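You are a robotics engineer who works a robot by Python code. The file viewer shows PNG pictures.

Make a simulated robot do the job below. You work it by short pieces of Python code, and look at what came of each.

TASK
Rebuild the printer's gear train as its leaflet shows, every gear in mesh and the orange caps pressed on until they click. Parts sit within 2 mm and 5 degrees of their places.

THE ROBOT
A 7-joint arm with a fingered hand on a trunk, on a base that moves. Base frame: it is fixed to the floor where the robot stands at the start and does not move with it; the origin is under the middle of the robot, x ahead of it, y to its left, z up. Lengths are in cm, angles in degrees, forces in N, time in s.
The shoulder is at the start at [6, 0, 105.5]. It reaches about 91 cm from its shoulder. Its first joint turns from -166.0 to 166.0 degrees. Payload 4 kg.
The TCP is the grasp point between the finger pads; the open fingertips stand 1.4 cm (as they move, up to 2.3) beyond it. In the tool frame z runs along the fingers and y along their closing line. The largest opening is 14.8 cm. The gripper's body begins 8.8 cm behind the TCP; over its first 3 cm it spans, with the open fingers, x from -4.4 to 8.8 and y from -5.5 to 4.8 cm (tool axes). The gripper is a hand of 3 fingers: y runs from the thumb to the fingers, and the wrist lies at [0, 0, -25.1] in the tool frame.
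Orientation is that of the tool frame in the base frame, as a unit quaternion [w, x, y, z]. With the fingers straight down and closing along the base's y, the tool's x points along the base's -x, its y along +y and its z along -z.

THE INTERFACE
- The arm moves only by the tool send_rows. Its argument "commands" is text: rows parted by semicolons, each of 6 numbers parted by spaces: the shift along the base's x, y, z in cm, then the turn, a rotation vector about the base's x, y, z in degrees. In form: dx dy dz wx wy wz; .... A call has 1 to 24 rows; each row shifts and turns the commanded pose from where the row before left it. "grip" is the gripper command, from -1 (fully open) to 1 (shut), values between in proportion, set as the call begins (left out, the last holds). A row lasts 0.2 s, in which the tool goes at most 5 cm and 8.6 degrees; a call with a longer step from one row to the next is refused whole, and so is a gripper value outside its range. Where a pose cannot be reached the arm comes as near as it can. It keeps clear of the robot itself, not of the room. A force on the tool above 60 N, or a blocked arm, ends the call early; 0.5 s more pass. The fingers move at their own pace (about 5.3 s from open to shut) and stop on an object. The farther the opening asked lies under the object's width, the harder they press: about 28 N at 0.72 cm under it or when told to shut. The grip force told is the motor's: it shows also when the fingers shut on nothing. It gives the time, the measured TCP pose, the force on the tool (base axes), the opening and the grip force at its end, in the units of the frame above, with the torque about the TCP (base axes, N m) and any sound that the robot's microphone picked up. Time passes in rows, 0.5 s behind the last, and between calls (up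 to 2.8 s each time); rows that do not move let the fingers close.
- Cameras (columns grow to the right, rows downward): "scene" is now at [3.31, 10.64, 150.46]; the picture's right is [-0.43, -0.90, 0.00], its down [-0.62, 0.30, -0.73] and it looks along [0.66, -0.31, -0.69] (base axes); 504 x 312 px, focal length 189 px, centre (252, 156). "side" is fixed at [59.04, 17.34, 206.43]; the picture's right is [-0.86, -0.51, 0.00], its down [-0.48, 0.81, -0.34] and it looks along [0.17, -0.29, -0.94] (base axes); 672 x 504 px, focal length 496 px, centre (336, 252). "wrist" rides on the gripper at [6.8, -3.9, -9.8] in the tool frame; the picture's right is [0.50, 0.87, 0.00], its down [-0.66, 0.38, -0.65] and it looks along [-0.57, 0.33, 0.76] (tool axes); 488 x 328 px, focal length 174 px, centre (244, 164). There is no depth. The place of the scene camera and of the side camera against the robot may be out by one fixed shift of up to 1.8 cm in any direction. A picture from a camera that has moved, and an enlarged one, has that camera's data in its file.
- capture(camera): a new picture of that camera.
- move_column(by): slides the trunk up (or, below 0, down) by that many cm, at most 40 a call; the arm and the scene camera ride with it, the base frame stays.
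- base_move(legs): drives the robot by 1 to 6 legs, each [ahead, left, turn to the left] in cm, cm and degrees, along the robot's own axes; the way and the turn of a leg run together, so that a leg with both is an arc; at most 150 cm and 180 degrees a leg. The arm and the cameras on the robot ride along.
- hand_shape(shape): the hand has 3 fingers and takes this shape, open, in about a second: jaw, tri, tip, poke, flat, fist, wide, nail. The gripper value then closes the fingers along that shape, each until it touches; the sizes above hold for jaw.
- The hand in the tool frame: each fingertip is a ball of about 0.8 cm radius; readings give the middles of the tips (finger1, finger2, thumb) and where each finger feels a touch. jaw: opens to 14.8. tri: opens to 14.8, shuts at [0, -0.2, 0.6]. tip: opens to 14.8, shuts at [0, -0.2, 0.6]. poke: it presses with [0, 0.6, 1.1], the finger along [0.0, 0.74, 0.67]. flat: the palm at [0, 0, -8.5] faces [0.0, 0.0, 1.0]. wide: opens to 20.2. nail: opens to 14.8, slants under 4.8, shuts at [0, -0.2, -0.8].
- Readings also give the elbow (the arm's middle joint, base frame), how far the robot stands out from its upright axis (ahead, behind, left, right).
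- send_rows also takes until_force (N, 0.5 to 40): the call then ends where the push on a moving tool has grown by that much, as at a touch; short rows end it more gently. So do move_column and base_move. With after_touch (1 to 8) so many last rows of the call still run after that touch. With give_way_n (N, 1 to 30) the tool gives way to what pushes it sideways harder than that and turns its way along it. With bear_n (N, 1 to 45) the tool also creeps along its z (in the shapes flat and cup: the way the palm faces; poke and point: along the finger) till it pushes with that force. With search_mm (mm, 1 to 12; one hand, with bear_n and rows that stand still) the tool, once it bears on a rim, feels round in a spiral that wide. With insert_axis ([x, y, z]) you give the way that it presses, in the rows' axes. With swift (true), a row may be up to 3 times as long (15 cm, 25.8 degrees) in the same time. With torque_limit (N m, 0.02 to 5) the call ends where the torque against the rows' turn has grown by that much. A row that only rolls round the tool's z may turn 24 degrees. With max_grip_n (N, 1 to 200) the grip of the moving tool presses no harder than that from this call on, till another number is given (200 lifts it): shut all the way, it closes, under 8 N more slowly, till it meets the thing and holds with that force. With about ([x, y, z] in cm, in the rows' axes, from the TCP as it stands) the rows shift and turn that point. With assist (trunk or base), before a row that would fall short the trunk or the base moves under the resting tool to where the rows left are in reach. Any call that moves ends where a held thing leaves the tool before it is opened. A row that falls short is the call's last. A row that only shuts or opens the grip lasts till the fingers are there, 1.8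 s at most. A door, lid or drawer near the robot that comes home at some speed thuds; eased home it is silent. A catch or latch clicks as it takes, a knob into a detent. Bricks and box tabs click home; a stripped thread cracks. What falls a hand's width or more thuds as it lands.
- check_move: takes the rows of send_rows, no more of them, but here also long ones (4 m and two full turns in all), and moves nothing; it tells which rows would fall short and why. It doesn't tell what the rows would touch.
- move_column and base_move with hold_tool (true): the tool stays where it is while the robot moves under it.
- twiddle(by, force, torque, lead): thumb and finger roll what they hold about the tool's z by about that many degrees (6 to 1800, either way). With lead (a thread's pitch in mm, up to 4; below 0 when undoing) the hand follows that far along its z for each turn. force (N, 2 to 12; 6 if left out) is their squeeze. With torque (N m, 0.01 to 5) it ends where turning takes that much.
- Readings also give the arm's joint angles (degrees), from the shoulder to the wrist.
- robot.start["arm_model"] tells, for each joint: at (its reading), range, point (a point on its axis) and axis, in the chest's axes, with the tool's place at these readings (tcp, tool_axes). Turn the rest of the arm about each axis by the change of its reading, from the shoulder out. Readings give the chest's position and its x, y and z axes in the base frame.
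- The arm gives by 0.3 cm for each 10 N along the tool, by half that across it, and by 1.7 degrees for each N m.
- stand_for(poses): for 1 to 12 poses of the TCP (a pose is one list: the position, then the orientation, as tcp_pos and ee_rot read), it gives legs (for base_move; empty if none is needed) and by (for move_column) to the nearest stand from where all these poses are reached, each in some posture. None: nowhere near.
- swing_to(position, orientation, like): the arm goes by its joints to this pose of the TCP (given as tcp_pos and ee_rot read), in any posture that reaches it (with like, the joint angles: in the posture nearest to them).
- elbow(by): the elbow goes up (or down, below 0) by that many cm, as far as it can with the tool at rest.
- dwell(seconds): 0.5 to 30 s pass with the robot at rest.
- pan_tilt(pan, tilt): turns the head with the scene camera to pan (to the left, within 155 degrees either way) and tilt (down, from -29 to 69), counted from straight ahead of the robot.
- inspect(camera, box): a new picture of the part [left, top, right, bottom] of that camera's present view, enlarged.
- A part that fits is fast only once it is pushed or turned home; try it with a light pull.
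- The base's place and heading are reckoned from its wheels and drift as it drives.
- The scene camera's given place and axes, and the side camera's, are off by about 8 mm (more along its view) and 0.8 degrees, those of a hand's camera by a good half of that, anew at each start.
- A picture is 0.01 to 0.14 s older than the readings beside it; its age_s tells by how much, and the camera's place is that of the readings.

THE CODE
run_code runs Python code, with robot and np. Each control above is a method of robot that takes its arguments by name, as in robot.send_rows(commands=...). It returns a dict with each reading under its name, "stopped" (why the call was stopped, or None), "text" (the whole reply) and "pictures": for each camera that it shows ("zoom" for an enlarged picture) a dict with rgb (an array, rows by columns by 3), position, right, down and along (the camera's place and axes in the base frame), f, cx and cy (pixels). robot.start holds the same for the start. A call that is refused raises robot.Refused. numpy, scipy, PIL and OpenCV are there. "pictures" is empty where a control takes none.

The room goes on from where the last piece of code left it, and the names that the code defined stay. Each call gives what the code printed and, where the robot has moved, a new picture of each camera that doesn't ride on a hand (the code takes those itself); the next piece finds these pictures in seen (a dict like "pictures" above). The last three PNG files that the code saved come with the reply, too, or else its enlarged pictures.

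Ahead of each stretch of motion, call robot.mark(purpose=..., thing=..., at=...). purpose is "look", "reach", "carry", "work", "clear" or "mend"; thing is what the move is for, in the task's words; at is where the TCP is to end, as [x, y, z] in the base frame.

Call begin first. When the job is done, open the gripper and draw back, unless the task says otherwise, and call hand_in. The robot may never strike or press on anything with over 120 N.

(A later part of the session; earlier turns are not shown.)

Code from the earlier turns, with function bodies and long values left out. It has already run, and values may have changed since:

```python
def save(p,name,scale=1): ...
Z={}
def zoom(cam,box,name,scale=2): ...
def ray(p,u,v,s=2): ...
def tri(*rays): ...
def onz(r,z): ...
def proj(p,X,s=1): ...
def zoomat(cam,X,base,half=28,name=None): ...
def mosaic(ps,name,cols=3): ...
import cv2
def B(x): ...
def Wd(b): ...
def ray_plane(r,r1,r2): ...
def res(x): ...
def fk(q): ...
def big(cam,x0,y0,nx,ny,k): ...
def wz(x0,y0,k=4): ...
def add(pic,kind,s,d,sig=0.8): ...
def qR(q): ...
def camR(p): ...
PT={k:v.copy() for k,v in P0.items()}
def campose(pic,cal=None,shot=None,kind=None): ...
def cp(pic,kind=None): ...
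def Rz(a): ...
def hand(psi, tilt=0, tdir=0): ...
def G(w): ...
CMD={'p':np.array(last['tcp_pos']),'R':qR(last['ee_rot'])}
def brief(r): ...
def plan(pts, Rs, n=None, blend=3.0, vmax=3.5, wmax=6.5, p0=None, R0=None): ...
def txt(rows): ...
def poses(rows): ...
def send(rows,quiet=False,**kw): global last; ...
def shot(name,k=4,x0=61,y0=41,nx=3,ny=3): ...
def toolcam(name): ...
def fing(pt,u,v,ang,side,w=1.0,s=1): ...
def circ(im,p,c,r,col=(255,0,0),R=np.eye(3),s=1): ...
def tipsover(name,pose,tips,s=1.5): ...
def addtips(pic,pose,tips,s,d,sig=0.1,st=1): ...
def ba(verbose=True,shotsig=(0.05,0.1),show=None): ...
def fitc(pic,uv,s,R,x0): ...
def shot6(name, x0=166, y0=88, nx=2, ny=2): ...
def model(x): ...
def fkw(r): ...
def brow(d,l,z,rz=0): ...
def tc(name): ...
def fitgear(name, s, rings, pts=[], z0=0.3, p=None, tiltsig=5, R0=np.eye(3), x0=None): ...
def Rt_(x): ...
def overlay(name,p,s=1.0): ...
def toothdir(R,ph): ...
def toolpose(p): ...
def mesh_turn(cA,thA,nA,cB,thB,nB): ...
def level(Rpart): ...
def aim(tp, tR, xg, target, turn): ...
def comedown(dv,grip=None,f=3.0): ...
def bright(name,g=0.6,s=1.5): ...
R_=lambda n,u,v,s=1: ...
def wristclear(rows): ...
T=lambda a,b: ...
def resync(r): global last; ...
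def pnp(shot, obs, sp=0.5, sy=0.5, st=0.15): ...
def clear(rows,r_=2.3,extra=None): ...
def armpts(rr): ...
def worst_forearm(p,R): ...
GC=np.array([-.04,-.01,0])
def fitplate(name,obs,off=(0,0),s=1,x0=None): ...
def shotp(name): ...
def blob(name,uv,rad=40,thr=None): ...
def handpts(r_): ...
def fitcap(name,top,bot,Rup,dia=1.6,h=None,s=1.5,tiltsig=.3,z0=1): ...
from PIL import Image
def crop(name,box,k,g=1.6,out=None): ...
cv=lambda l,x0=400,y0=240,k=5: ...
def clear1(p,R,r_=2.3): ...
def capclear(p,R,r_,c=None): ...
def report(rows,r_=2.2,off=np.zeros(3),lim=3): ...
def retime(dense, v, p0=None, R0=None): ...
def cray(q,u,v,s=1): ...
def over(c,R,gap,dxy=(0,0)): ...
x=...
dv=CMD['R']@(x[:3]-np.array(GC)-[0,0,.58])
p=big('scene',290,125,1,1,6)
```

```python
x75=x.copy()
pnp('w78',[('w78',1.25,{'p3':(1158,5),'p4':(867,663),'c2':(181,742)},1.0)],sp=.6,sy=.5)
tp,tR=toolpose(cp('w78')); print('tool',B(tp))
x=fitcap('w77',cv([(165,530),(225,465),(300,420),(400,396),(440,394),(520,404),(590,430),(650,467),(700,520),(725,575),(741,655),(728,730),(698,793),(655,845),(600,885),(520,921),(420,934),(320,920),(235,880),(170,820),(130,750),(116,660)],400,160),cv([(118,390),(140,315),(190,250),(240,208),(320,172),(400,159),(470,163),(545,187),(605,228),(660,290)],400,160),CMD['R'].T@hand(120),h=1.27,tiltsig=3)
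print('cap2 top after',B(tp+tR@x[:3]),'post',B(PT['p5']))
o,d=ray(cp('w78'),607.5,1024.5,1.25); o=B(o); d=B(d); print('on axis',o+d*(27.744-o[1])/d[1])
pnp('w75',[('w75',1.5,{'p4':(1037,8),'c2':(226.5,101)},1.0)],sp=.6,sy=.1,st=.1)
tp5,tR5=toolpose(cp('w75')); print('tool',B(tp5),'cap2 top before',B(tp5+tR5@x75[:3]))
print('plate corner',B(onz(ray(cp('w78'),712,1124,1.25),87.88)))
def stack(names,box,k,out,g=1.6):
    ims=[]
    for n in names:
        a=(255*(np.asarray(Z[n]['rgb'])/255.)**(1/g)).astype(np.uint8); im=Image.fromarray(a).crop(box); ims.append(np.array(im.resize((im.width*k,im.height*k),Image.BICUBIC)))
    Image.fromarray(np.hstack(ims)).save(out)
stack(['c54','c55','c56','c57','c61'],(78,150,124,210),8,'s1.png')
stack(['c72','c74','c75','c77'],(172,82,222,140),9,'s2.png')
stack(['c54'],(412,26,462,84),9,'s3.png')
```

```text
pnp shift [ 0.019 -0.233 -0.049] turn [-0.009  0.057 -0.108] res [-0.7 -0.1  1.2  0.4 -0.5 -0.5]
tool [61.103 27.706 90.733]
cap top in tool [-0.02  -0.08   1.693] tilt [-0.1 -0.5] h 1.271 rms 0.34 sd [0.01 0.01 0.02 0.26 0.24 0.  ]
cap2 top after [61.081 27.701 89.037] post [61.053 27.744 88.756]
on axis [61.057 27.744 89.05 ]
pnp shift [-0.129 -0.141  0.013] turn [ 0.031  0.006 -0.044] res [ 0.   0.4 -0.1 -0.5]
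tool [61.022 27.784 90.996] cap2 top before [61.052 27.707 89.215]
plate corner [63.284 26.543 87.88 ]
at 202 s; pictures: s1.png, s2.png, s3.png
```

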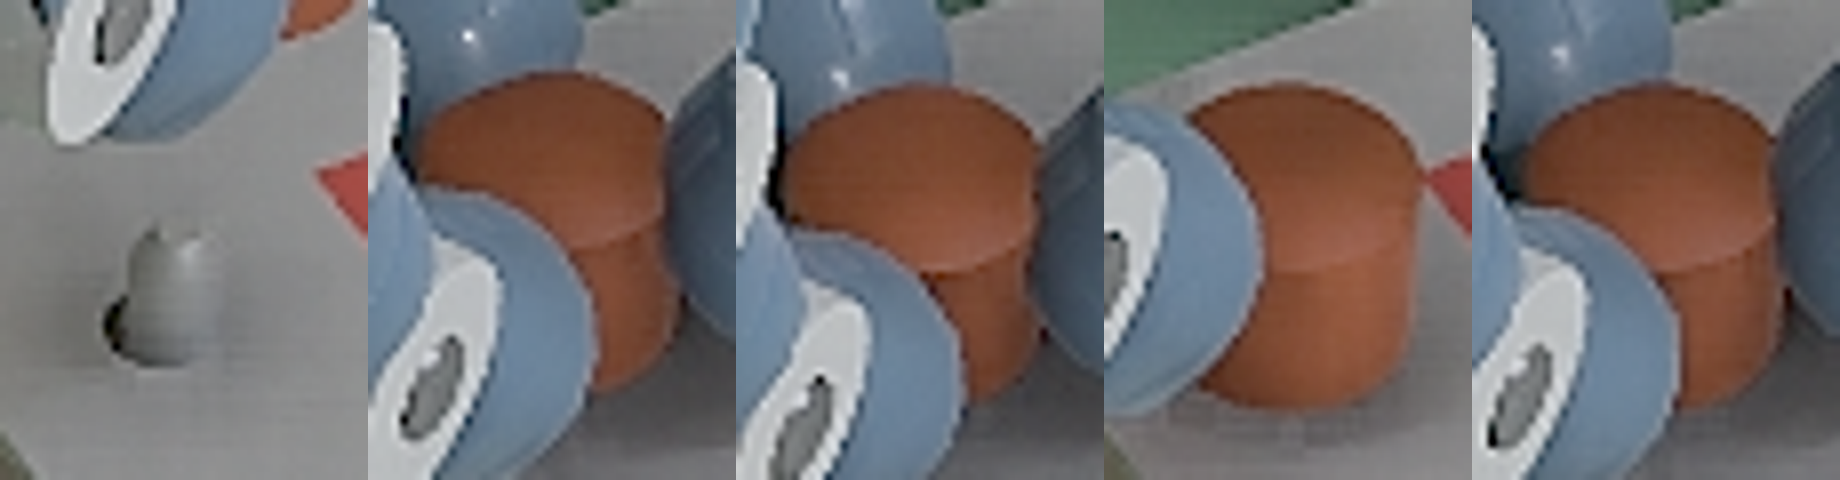

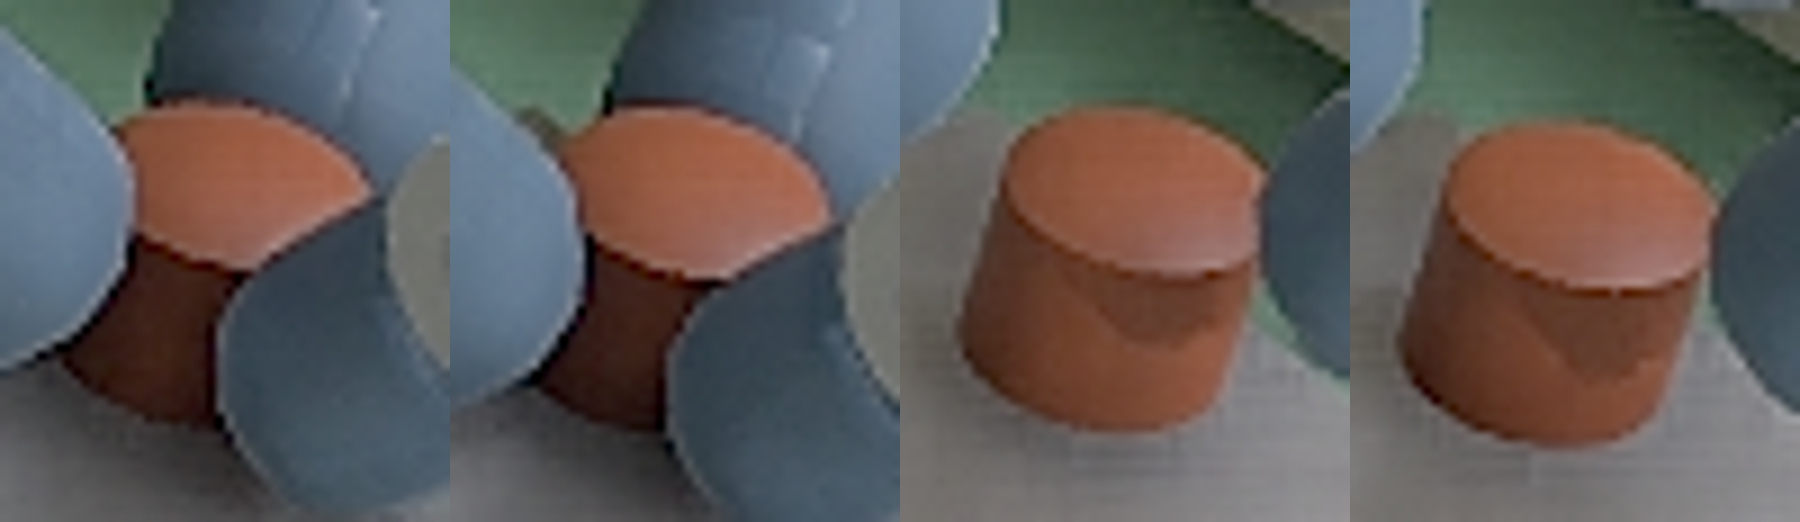

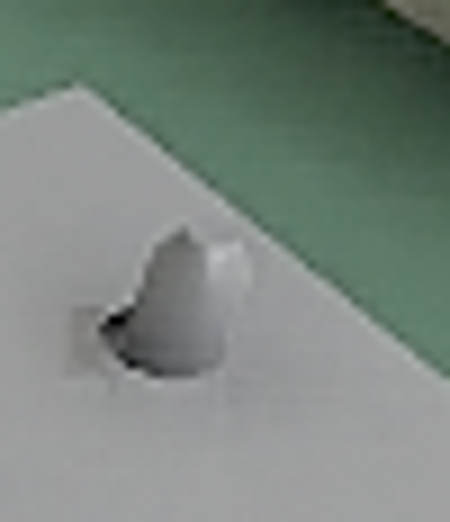

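```python
q=Z['c54']
for k,dpx in (('p0',[6.94]),('p5',[7.2,5.56])):
    a=np.array(proj(q,PT[k])); b=np.array(proj(q,PT[k]+np.array([0,0,1.]))); print(k,b-a,[round(x_/abs((b-a)[1]),3) for x_ in dpx])
```

```text
p0 [  1.322 -13.823] [np.float64(0.502)]
p5 [  4.64  -13.628] [np.float64(0.528), np.float64(0.408)]
at 202 s; pictures: none, as the robot has not moved
```

```python
dv=Wd([-.04,.03,0])
r=send([[dv[0],dv[1],-.4,0,0,0],[0,0,-.65,0,0,0],[0,0,-.33,0,0,0]])
r=send([[0]*6]*4,grip=1,max_grip_n=6)
p=big('scene',290,125,1,1,6); Z['c79']=p
r=send([[0,0,.06,0,0,0]]*3+[[0]*6]*3)
p=big('scene',290,125,1,1,6); Z['c80']=p
stack(['c77','c79','c80'],(160,75,235,150),8,'s2.png')
```

```text
t 202.6 tcpB [61.2  27.95 89.25] cmdB [61.33 27.88 89.48] rot err [ 0.22 -0.02 -0.07] F [ 0.7 -0.6  0.3] T [ 0.05  0.04 -0.01] w 2.4 ff 0.1 stopped None
    fingertips: [[1.69, 0.98, 0.56], [-1.81, 0.98, 0.62], [0.0, -1.96, 0.59]] | joint angles: [-0.5, 29.0, -69.4, 85.0, 29.2, 84.6, -69.7] | joints allow a turn about the tool's z of: [260.0, -110.0] | trunk travel left (down, up): [-28.8, 30.2] elbowB [ 47.5  57.7 113.9]
t 204.6 tcpB [61.25 27.97 89.22] cmdB [61.33 27.88 89.48] rot err [ 0.22 -0.02 -0.07] F [ 2.1  0.  -0.2] T [-0.04  0.03 -0.01] w 1.54 ff 5.9 stopped None
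    mean force: [1.08, -0.73, 0.24] | fingertips: [[1.04, 0.59, 0.62], [-1.15, 0.68, 0.63], [0.02, -1.51, 0.53]] | touch: [[0.57, 0.36, 0.61], [-0.74, 0.34, 0.49], [-0.14, -0.91, 0.53]] | joint angles: [-0.5, 29.0, -69.3, 85.0, 29.3, 84.5, -69.7] | joints allow a turn about the tool's z of: [260.0, -110.0] | trunk travel left (down, up): [-28.8, 30.2] elbowB [ 47.6  57.5 114.1]
t 205.9 tcpB [61.23 27.98 89.32] cmdB [61.33 27.88 89.66] rot err [ 0.2   0.24 -0.07] F [ 1.4  2.3 -2.3] T [ 0.04 -0.02 -0.02] w 1.5 ff 6.6 stopped None
    mean force: [2.59, -0.08, -1.88] | fingertips: [[1.04, 0.59, 0.62], [-1.15, 0.68, 0.63], [0.02, -1.51, 0.53]] | touch: [[0.61, 0.3, 0.6], [-0.69, 0.4, 0.66], [-0.01, -0.89, 0.5]] | joint angles: [-0.3, 29.1, -69.2, 84.7, 29.3, 84.8, -69.7] | joints allow a turn about the tool's z of: [260.0, -110.0] | trunk travel left (down, up): [-28.8, 30.2] elbowB [ 47.6  57.5 114.1]
at 206 s; pictures: scene, side, s2.png
```

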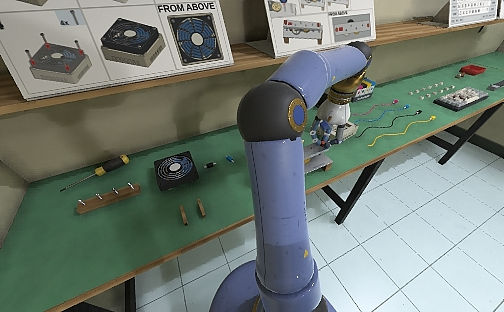

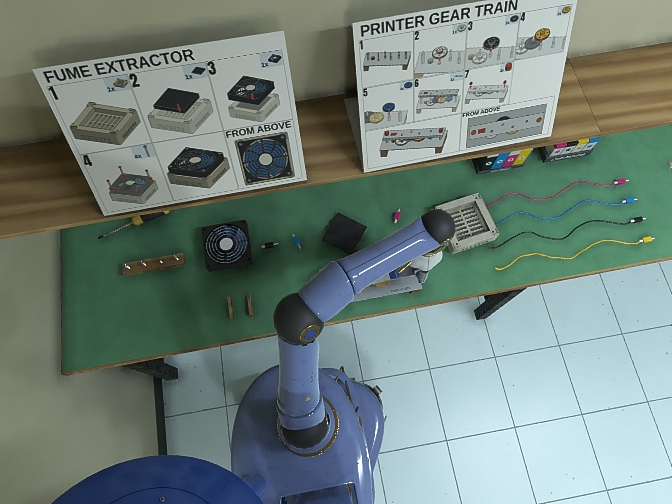

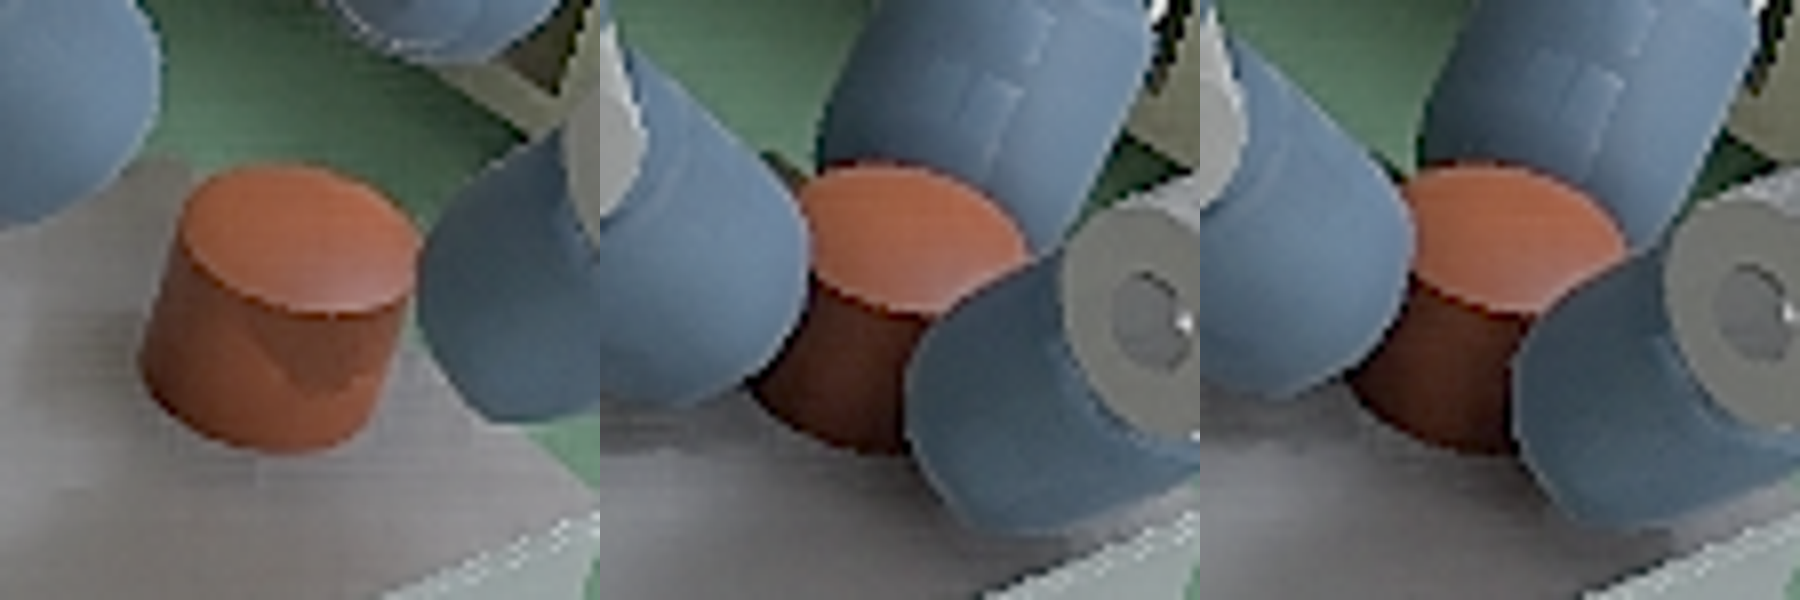

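```python
tgt=Wd([61.28,49.08,91.15])
robot.mark(purpose='reach',thing='orange cap',at=list(tgt))
p0=CMD['p']+np.array([0,0,-.08])
rows=np.vstack([[[0,0,-.08,0,0,0],[0]*6],plan([p0+Wd([0,0.2,2.7]),Wd([61.3,38,93]),tgt+Wd([0,-1.2,1.2]),tgt],[None,None,hand(120),hand(120)],n=14,blend=2,p0=p0,vmax=2.5)])
print([B(p).round(1).tolist() for p,R in poses(rows)])
r=send(rows,grip=G(2.5))
shot6('w81',166,88,2,2); crop('w81',(400,160,640,400),5,g=2)
p=big('scene',250,135,1,1,6); Z['c81']=p; save(p,'c81.png',2.5)
```

```text
[[61.3, 27.9, 89.6], [61.3, 27.9, 89.6], [61.3, 27.9, 89.9], [61.3, 28.0, 91.0], [61.3, 28.8, 92.2], [61.3, 30.9, 92.5], [61.3, 33.1, 92.6], [61.3, 35.3, 92.8], [61.3, 37.5, 92.9], [61.3, 39.7, 92.9], [61.3, 41.9, 92.7], [61.3, 44.1, 92.6], [61.3, 46.3, 92.4], [61.3, 48.0, 92.0], [61.3, 48.8, 91.4], [61.3, 49.1, 91.2]]
t 210.3 tcpB [61.22 49.12 90.88] cmdB [61.28 49.08 91.15] rot err [ 0.3   0.13 -0.22] F [-0.2  0.3  0.1] T [0.03 0.   0.  ] w 2.5 ff 0.1 stopped None
    fingertips: [[1.79, 1.07, 0.63], [-1.81, 0.97, 0.62], [-0.03, -1.98, 0.69]] | joint angles: [-72.7, 21.0, -110.7, 106.4, 19.9, 82.0, -42.7] | joints allow a turn about the tool's z of: [250.0, -140.0] | trunk travel left (down, up): [-28.8, 30.2] elbowB [ 36.5  70.1 117.5]
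cam in tool [ 6.836 -3.949 -9.746] cam in cmd [ 6.837 -3.96  -9.52 ]
at 210 s; pictures: scene, side, w81.png, w81_c.png, c81.png
```

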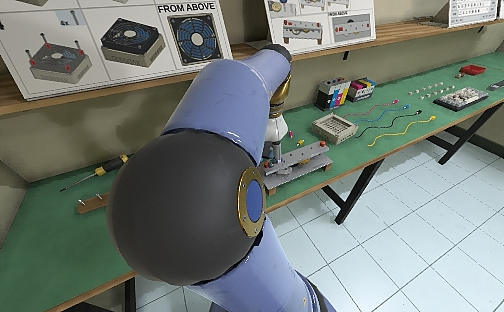

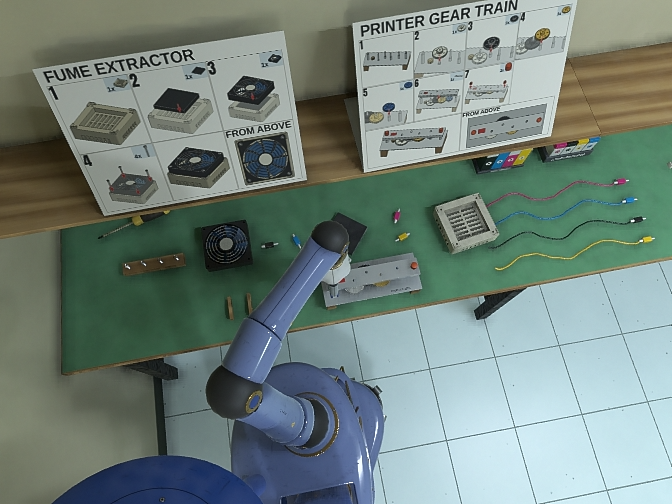

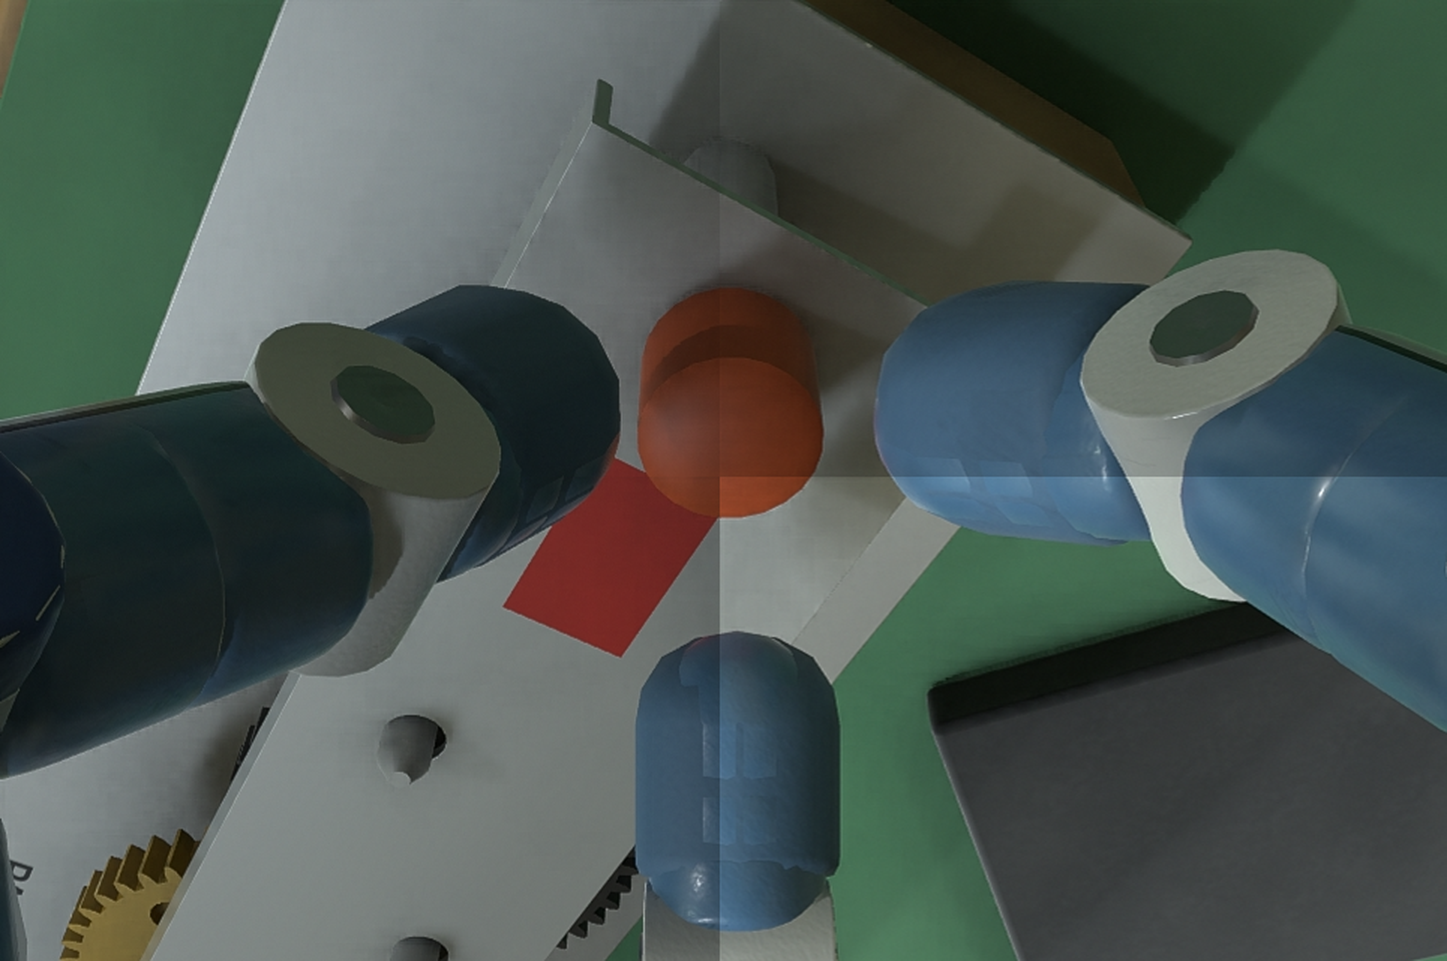

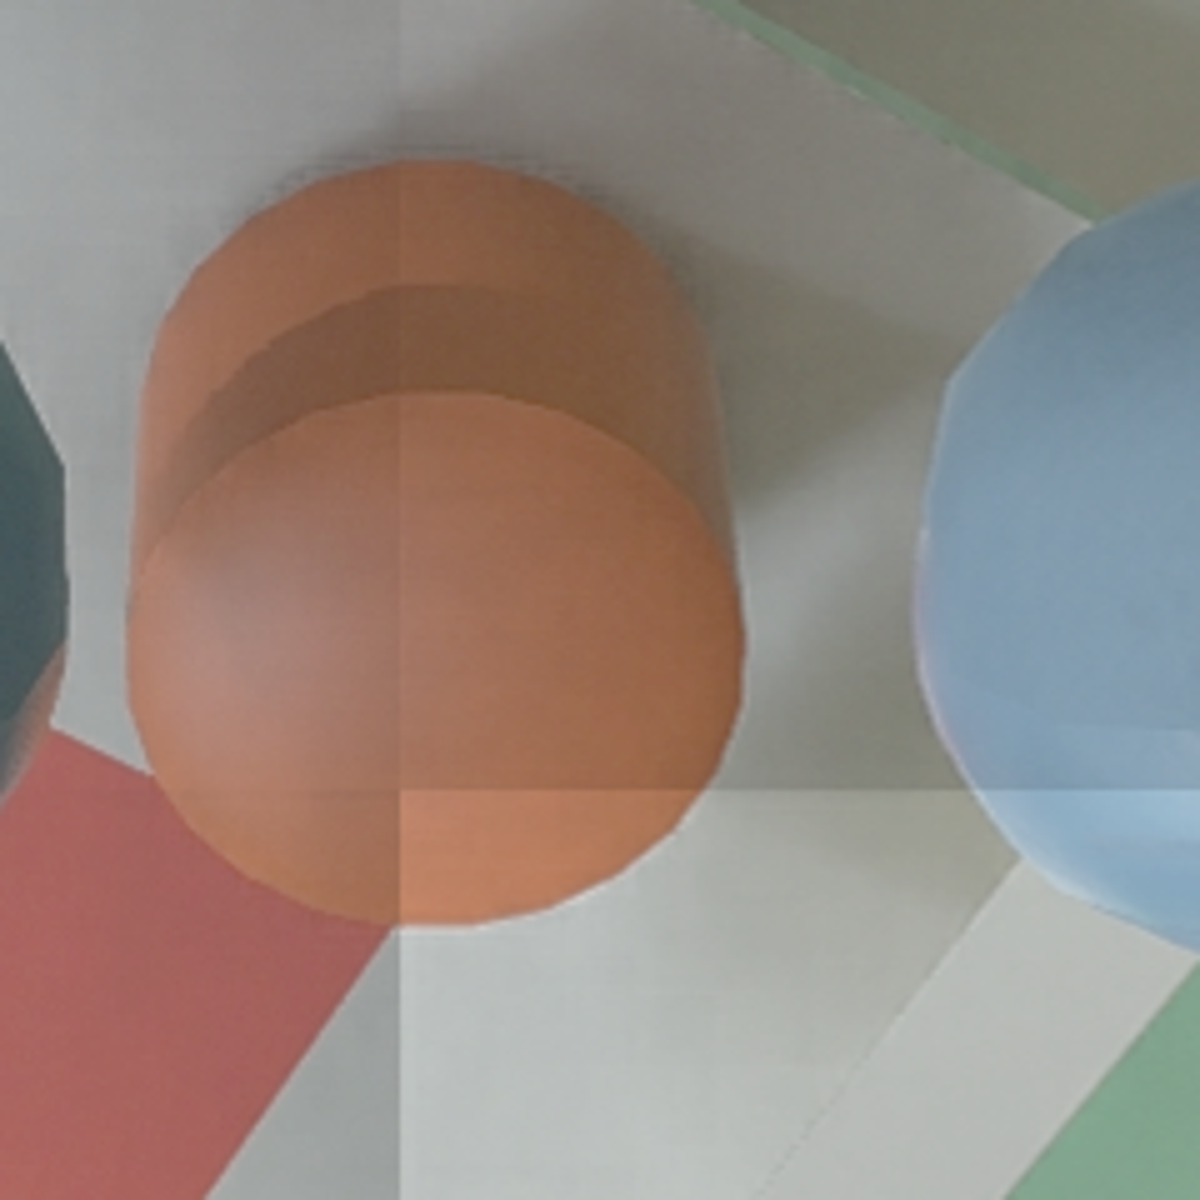

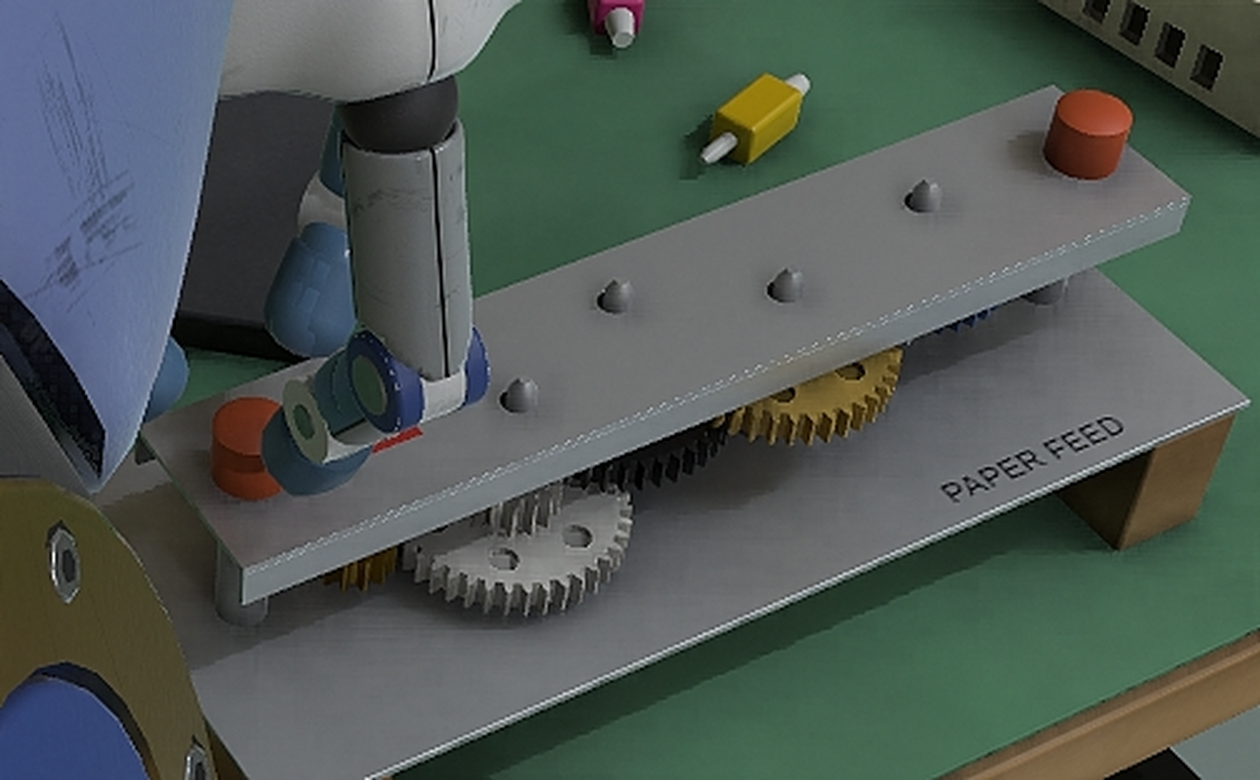

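```python
robot.mark(purpose='work',thing='orange cap',at=list(CMD['p']+np.array([0,0,-.6])))
r=send([[0,0,0,0,0,0]]*3+[[0,0,-.05,0,0,0]]*2+[[0,0,-.12,0,0,0]]*14,grip=1,max_grip_n=20,until_force=18)
shot6('w82',166,88,2,2)
p=big('scene',250,135,1,1,6); Z['c82']=p
stack(['c81','c82'],(50,130,170,250),7,'s2.png')
```

```text
t 214.3 tcpB [61.2  49.02 90.59] cmdB [61.28 49.08 89.37] rot err [ 0.39 -0.27 -0.33] F [1.6 1.1 1.4] T [-0.01 -0.03  0.02] w 0.0 ff 5.2 stopped stopped in row 13: the force on the tool changed by as much as was asked; the commanded pose now lies on the row's line, as far along as the tool got
    fingertips: [[0.57, 0.36, 0.64], [-0.56, 0.33, 0.6], [-0.06, -0.65, 0.59]] | joint angles: [-72.9, 21.0, -110.9, 106.9, 20.2, 81.4, -42.9] | joints allow a turn about the tool's z of: [250.0, -140.0] | trunk travel left (down, up): [-28.8, 30.2] | stopped in row 13: the force on the tool changed by as much as was asked; the commanded pose now lies on the row's line, as far along as the tool got elbowB [ 36.4  70.3 117.1]
cam in tool [ 6.873 -4.    -9.823] cam in cmd [ 6.83  -4.008 -9.85 ]
at 214 s; pictures: scene, side, w82.png, s2.png
```

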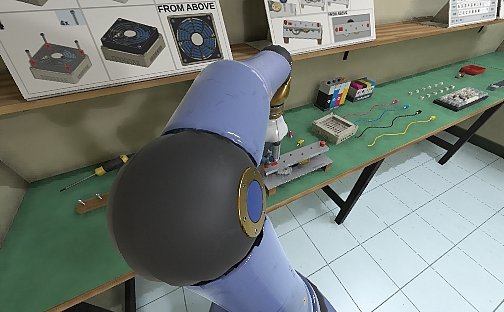

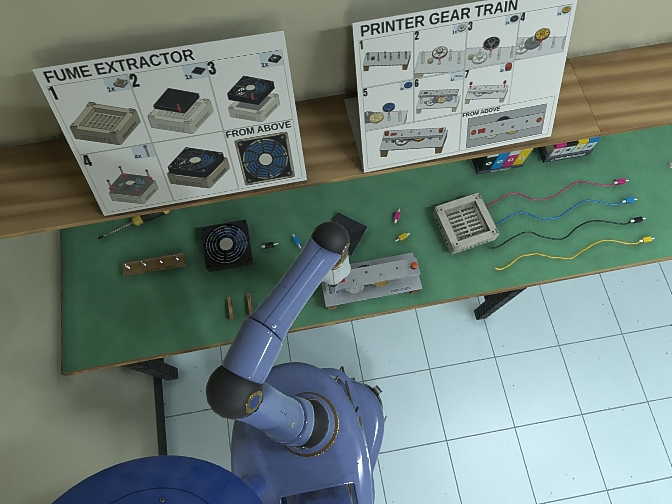

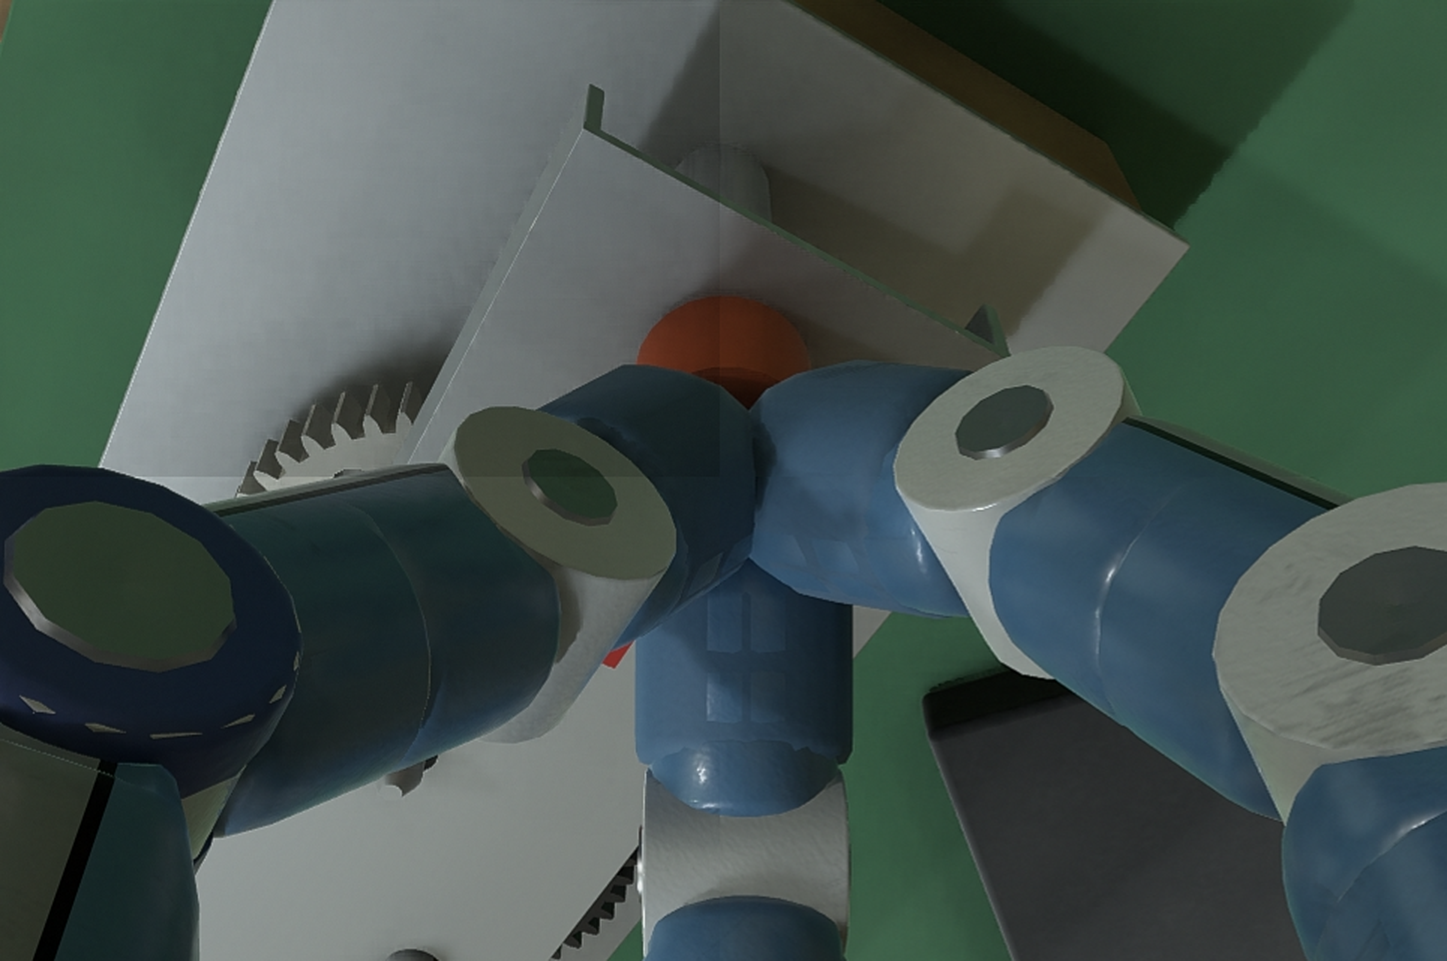

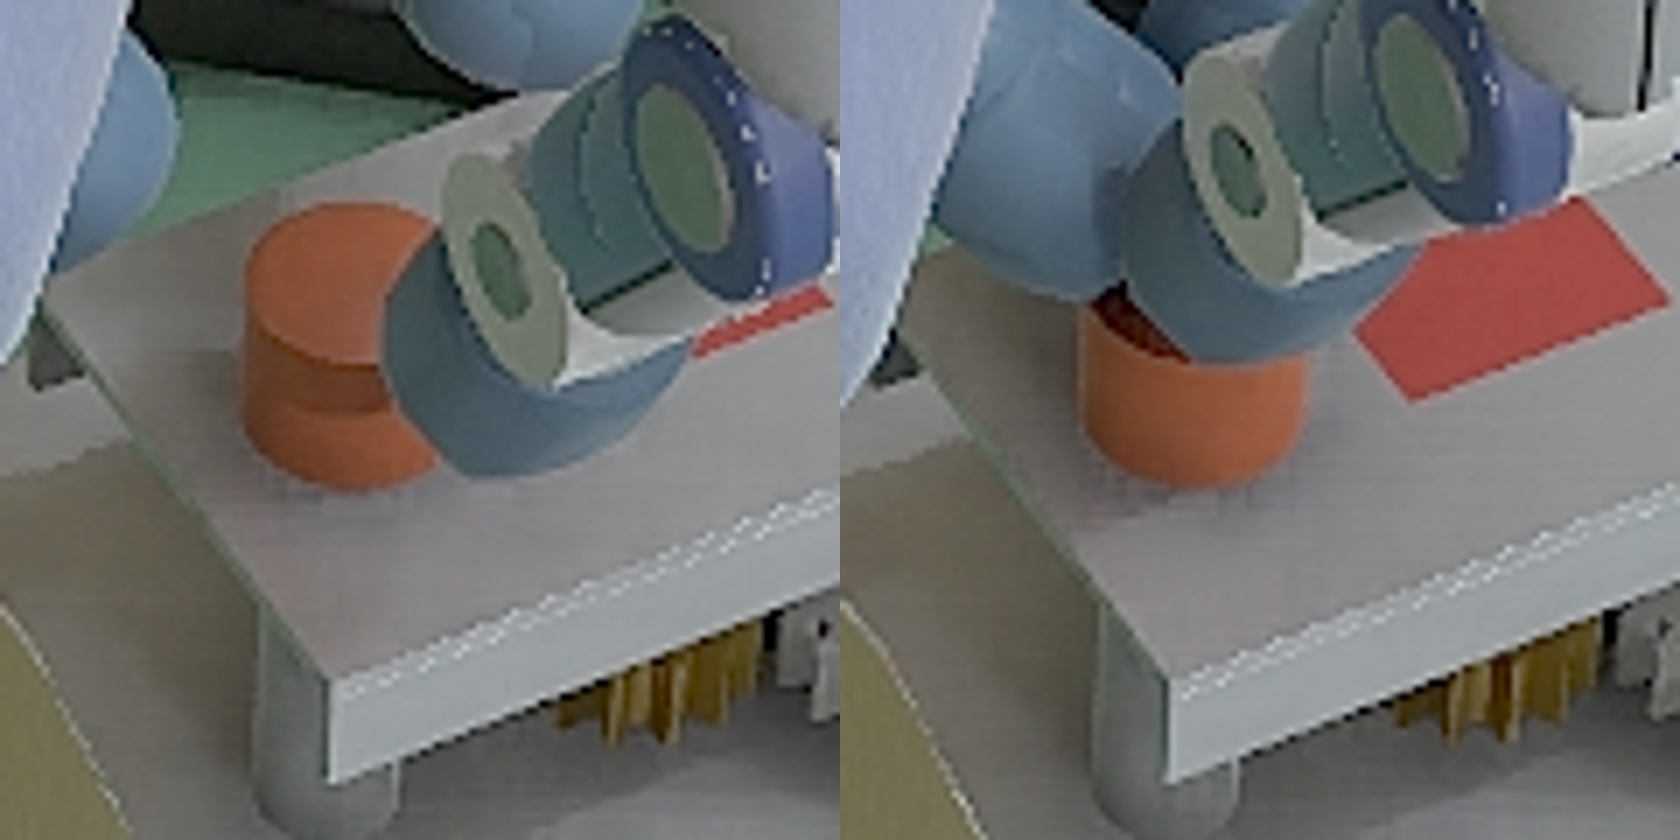

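```python
def enh(name,box,k,out):
    a=np.asarray(Z[name]['rgb']).astype(float)[box[1]:box[3],box[0]:box[2]]
    g=a[...,1]; m=(abs(a[...,0]-a[...,1])<14)&(abs(a[...,2]-a[...,1])<22); m[:,:480-box[0]+2]=False
    lo,hi=np.percentile(g[m],[1,90]); g=np.clip((cv2.GaussianBlur(g,(0,0),.6)-lo+6)/(hi-lo+6),0,1)*255
    im=Image.fromarray(g.astype(np.uint8)); im.resize((im.width*k,im.height*k),Image.BICUBIC).save(out)
enh('w75',(400,160,640,330),5,'e1.png'); enh('w77',(400,160,640,330),5,'e2.png'); enh('w81',(400,160,640,330),5,'e3.png')
x81=fitcap('w81',cv([(165,530),(225,460),(300,417),(400,392),(440,390),(520,397),(590,422),(650,458),(700,510),(735,580),(745,650),(735,725),(705,790),(670,835),(615,876),(550,909),(430,927),(330,914),(245,880),(185,825),(153,776),(127,650)],400,160),cv([(148,370),(165,320),(200,265),(250,218),(320,180),(400,160),(470,161),(545,178),(605,210),(660,262),(695,320)],400,160),np.eye(3),h=1.27,tiltsig=3)
pnp('w81',[('w81',1.5,{'p1':(398,779),'c0':(1191,241)},1.0)],sp=.6,sy=.15,st=.15)
tp,tR=toolpose(cp('w81')); print('tool',B(tp),'cap1',B(tp+tR@x81[:3]),'corner',B(onz(ray(cp('w81'),593,121,1.5),87.88)))
```

```text
cap top in tool [-0.035 -0.051  1.765] tilt [-0.3 -0.6] h 1.271 rms 0.51 sd [0.01 0.01 0.02 0.25 0.24 0.  ]
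pnp shift [-0.056 -0.202 -0.007] turn [ 0.041 -0.115 -0.149] res [-0.4 -0.6  0.4  0.6]
tool [61.105 48.859 90.988] cap1 [61.057 48.825 89.222] corner [58.945 50.214 87.88 ]
at 214 s; pictures: e1.png, e2.png, e3.png
```

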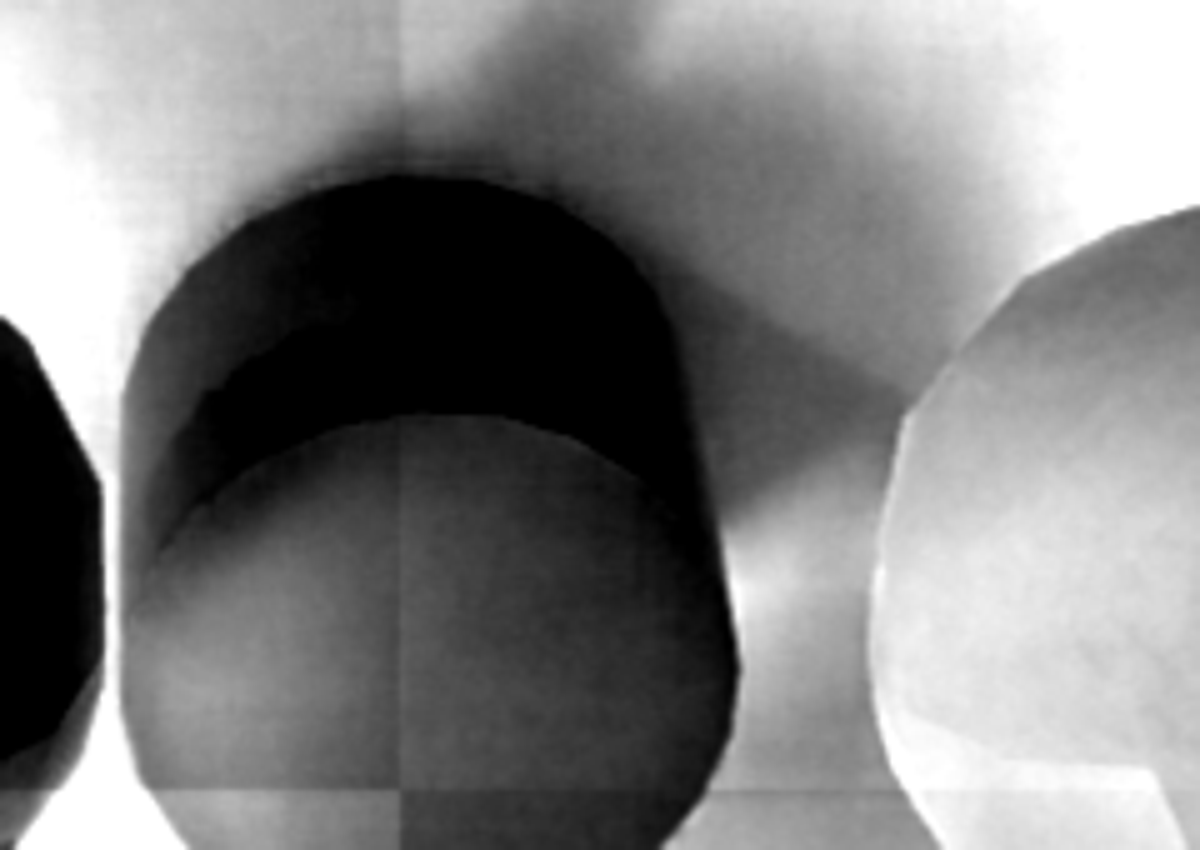

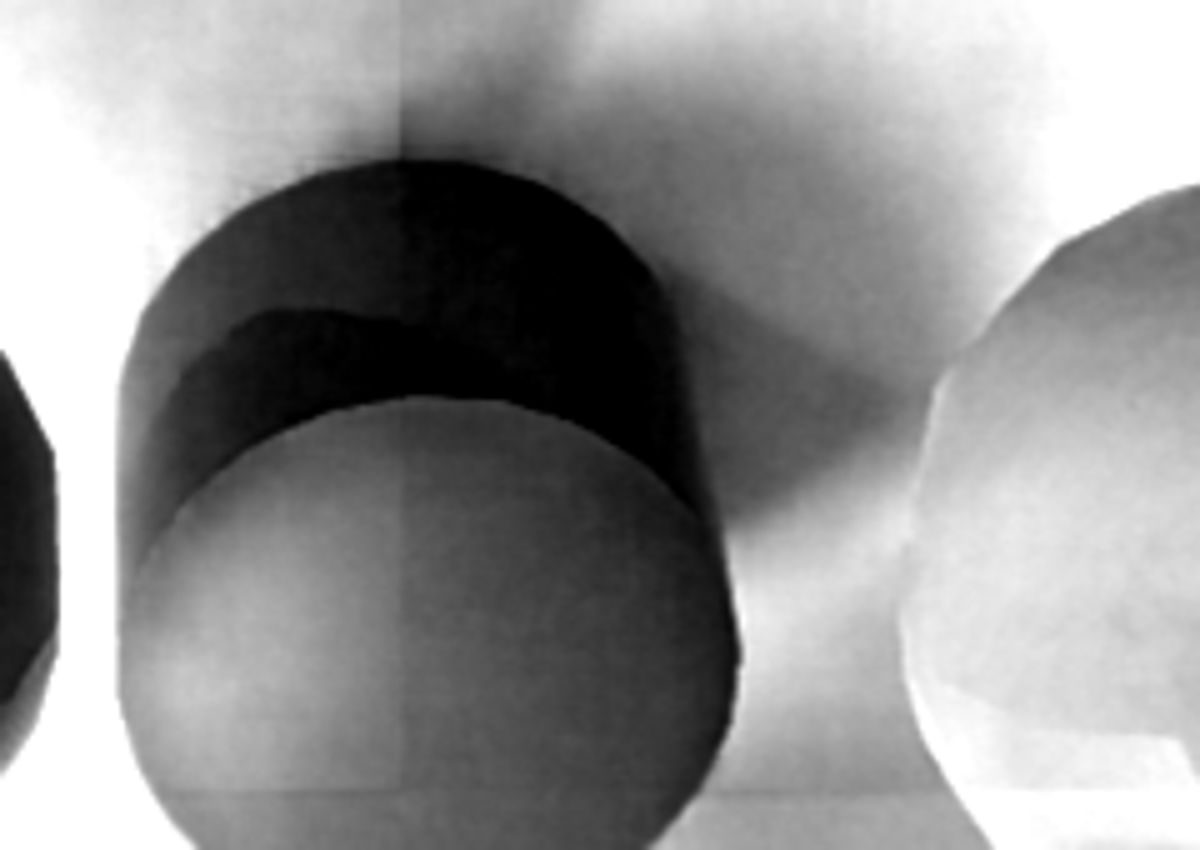

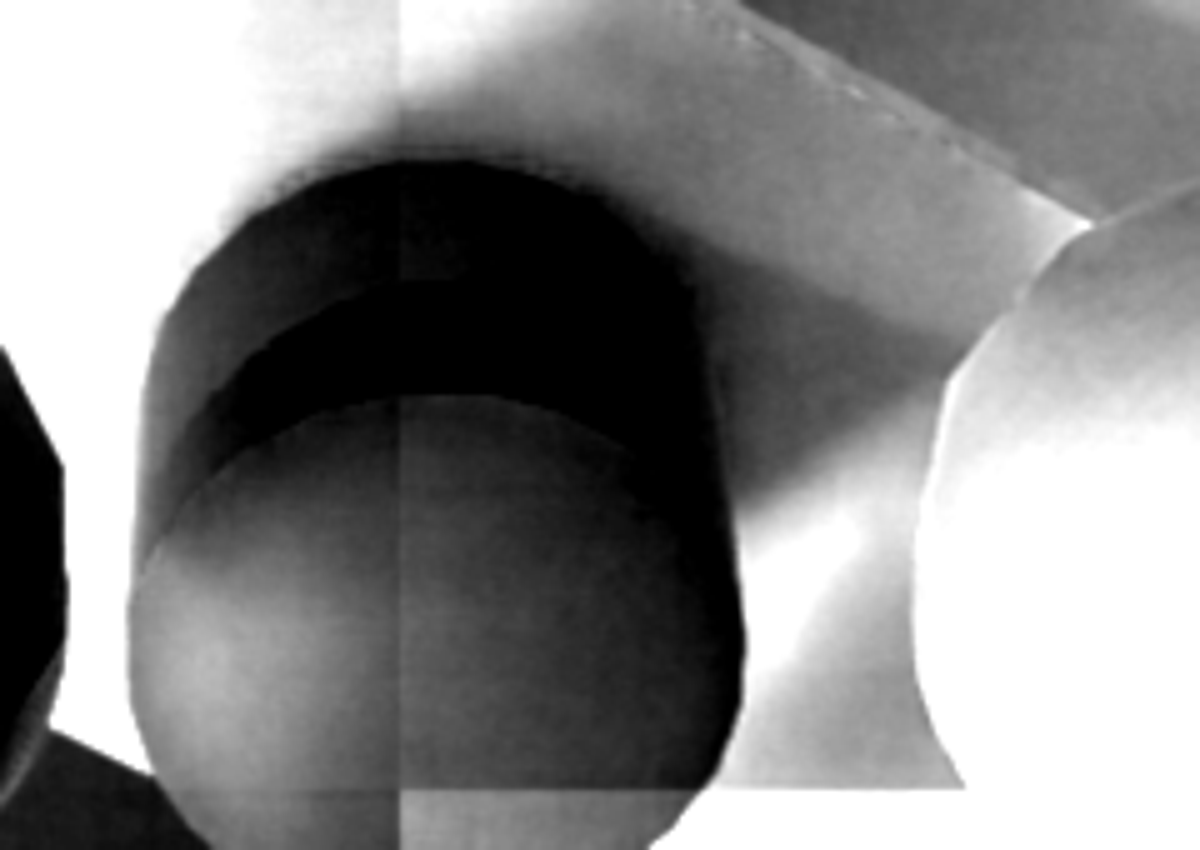

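```python
dv=CMD['R']@np.array([0,-.09,0])
robot.mark(purpose='work',thing='orange cap',at=list(CMD['p']+dv+np.array([0,0,-1.3])))
r=send([[0,0,.1,0,0,0],[dv[0]/2,dv[1]/2,.05,0,0,0],[dv[0]/2,dv[1]/2,0,0,0,0],[0]*6,[0,0,-.1,0,0,0],[0,0,-.4,0,0,0],[0,0,-.6,0,0,0],[0,0,-.35,0,0,0]],grip=G(2.6))
r=send([[0]*6]*4,grip=1,max_grip_n=7.5)
p=big('scene',250,135,1,1,6); Z['c83']=p; shot6('w83',166,88,2,2)
r=send([[0,0,.07,0,0,0]]*9,until_force=5)
p=big('scene',250,135,1,1,6); Z['c84']=p; shot6('w84',166,88,2,2)
stack(['c82','c83','c84'],(60,135,140,235),7,'s2.png')
```

```text
t 216.2 tcpB [61.1  49.04 89.22] cmdB [61.11 49.02 89.29] rot err [ 0.39 -0.27 -0.22] F [-0.3 -0.   0.1] T [ 0.01  0.01 -0.01] w 2.61 ff 0.0 stopped None
    fingertips: [[1.78, 1.13, 0.59], [-1.85, 1.09, 0.55], [-0.01, -2.09, 0.6]] | joint angles: [-72.7, 21.1, -110.2, 109.3, 20.5, 79.1, -43.3] | joints allow a turn about the tool's z of: [250.0, -140.0] | trunk travel left (down, up): [-28.8, 30.2] elbowB [ 36.6  70.4 117.5]
t 218.0 tcpB [61.1  49.03 89.19] cmdB [61.11 49.02 89.29] rot err [ 0.28 -0.23 -0.22] F [ 0.6 -0.5 -0.7] T [-0.03 -0.03 -0.01] w 1.14 ff 5.2 stopped None
    mean force: [0.05, 0.11, 0.16] | fingertips: [[1.27, 0.72, 0.67], [-1.13, 0.67, 0.66], [0.0, -1.4, 0.51]] | touch: [[0.76, 0.34, 0.51], [-0.72, 0.27, 0.68], [0.08, -0.77, 0.54]] | joint angles: [-72.8, 21.1, -110.2, 109.3, 20.5, 79.0, -43.3] | joints allow a turn about the tool's z of: [250.0, -140.0] | trunk travel left (down, up): [-28.8, 30.2] elbowB [ 36.6  70.4 117.5]
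cam in tool [ 6.854 -4.016 -9.733] cam in cmd [ 6.838 -4.032 -9.65 ]
t 219.6 tcpB [61.1  49.05 89.35] cmdB [61.11 49.02 89.92] rot err [ 0.28 -0.23 -0.22] F [0.7 0.5 0. ] T [-0.    0.01  0.  ] w 1.1 ff 7.6 stopped stopped in row 5: the force on the tool changed by as much as was asked; the commanded pose now lies on the row's line, as far along as the tool got
    fingertips: [[1.16, 0.62, 0.63], [-1.13, 0.67, 0.66], [0.0, -1.4, 0.51]] | touch: [[0.8, 0.32, 0.56], [-0.71, 0.26, 0.52], [-0.01, -0.8, 0.53]] | joint angles: [-72.7, 21.1, -110.2, 109.1, 20.5, 79.2, -43.3] | joints allow a turn about the tool's z of: [250.0, -140.0] | trunk travel left (down, up): [-28.8, 30.2] | heard: pop | stopped in row 5: the force on the tool changed by as much as was asked; the commanded pose now lies on the row's line, as far along as the tool got elbowB [ 36.6  70.4 117.5]
cam in tool [ 6.834 -3.887 -9.812] cam in cmd [ 6.8  -3.9  -9.83]
at 220 s; pictures: scene, side, w83.png, w84.png, s2.png
```

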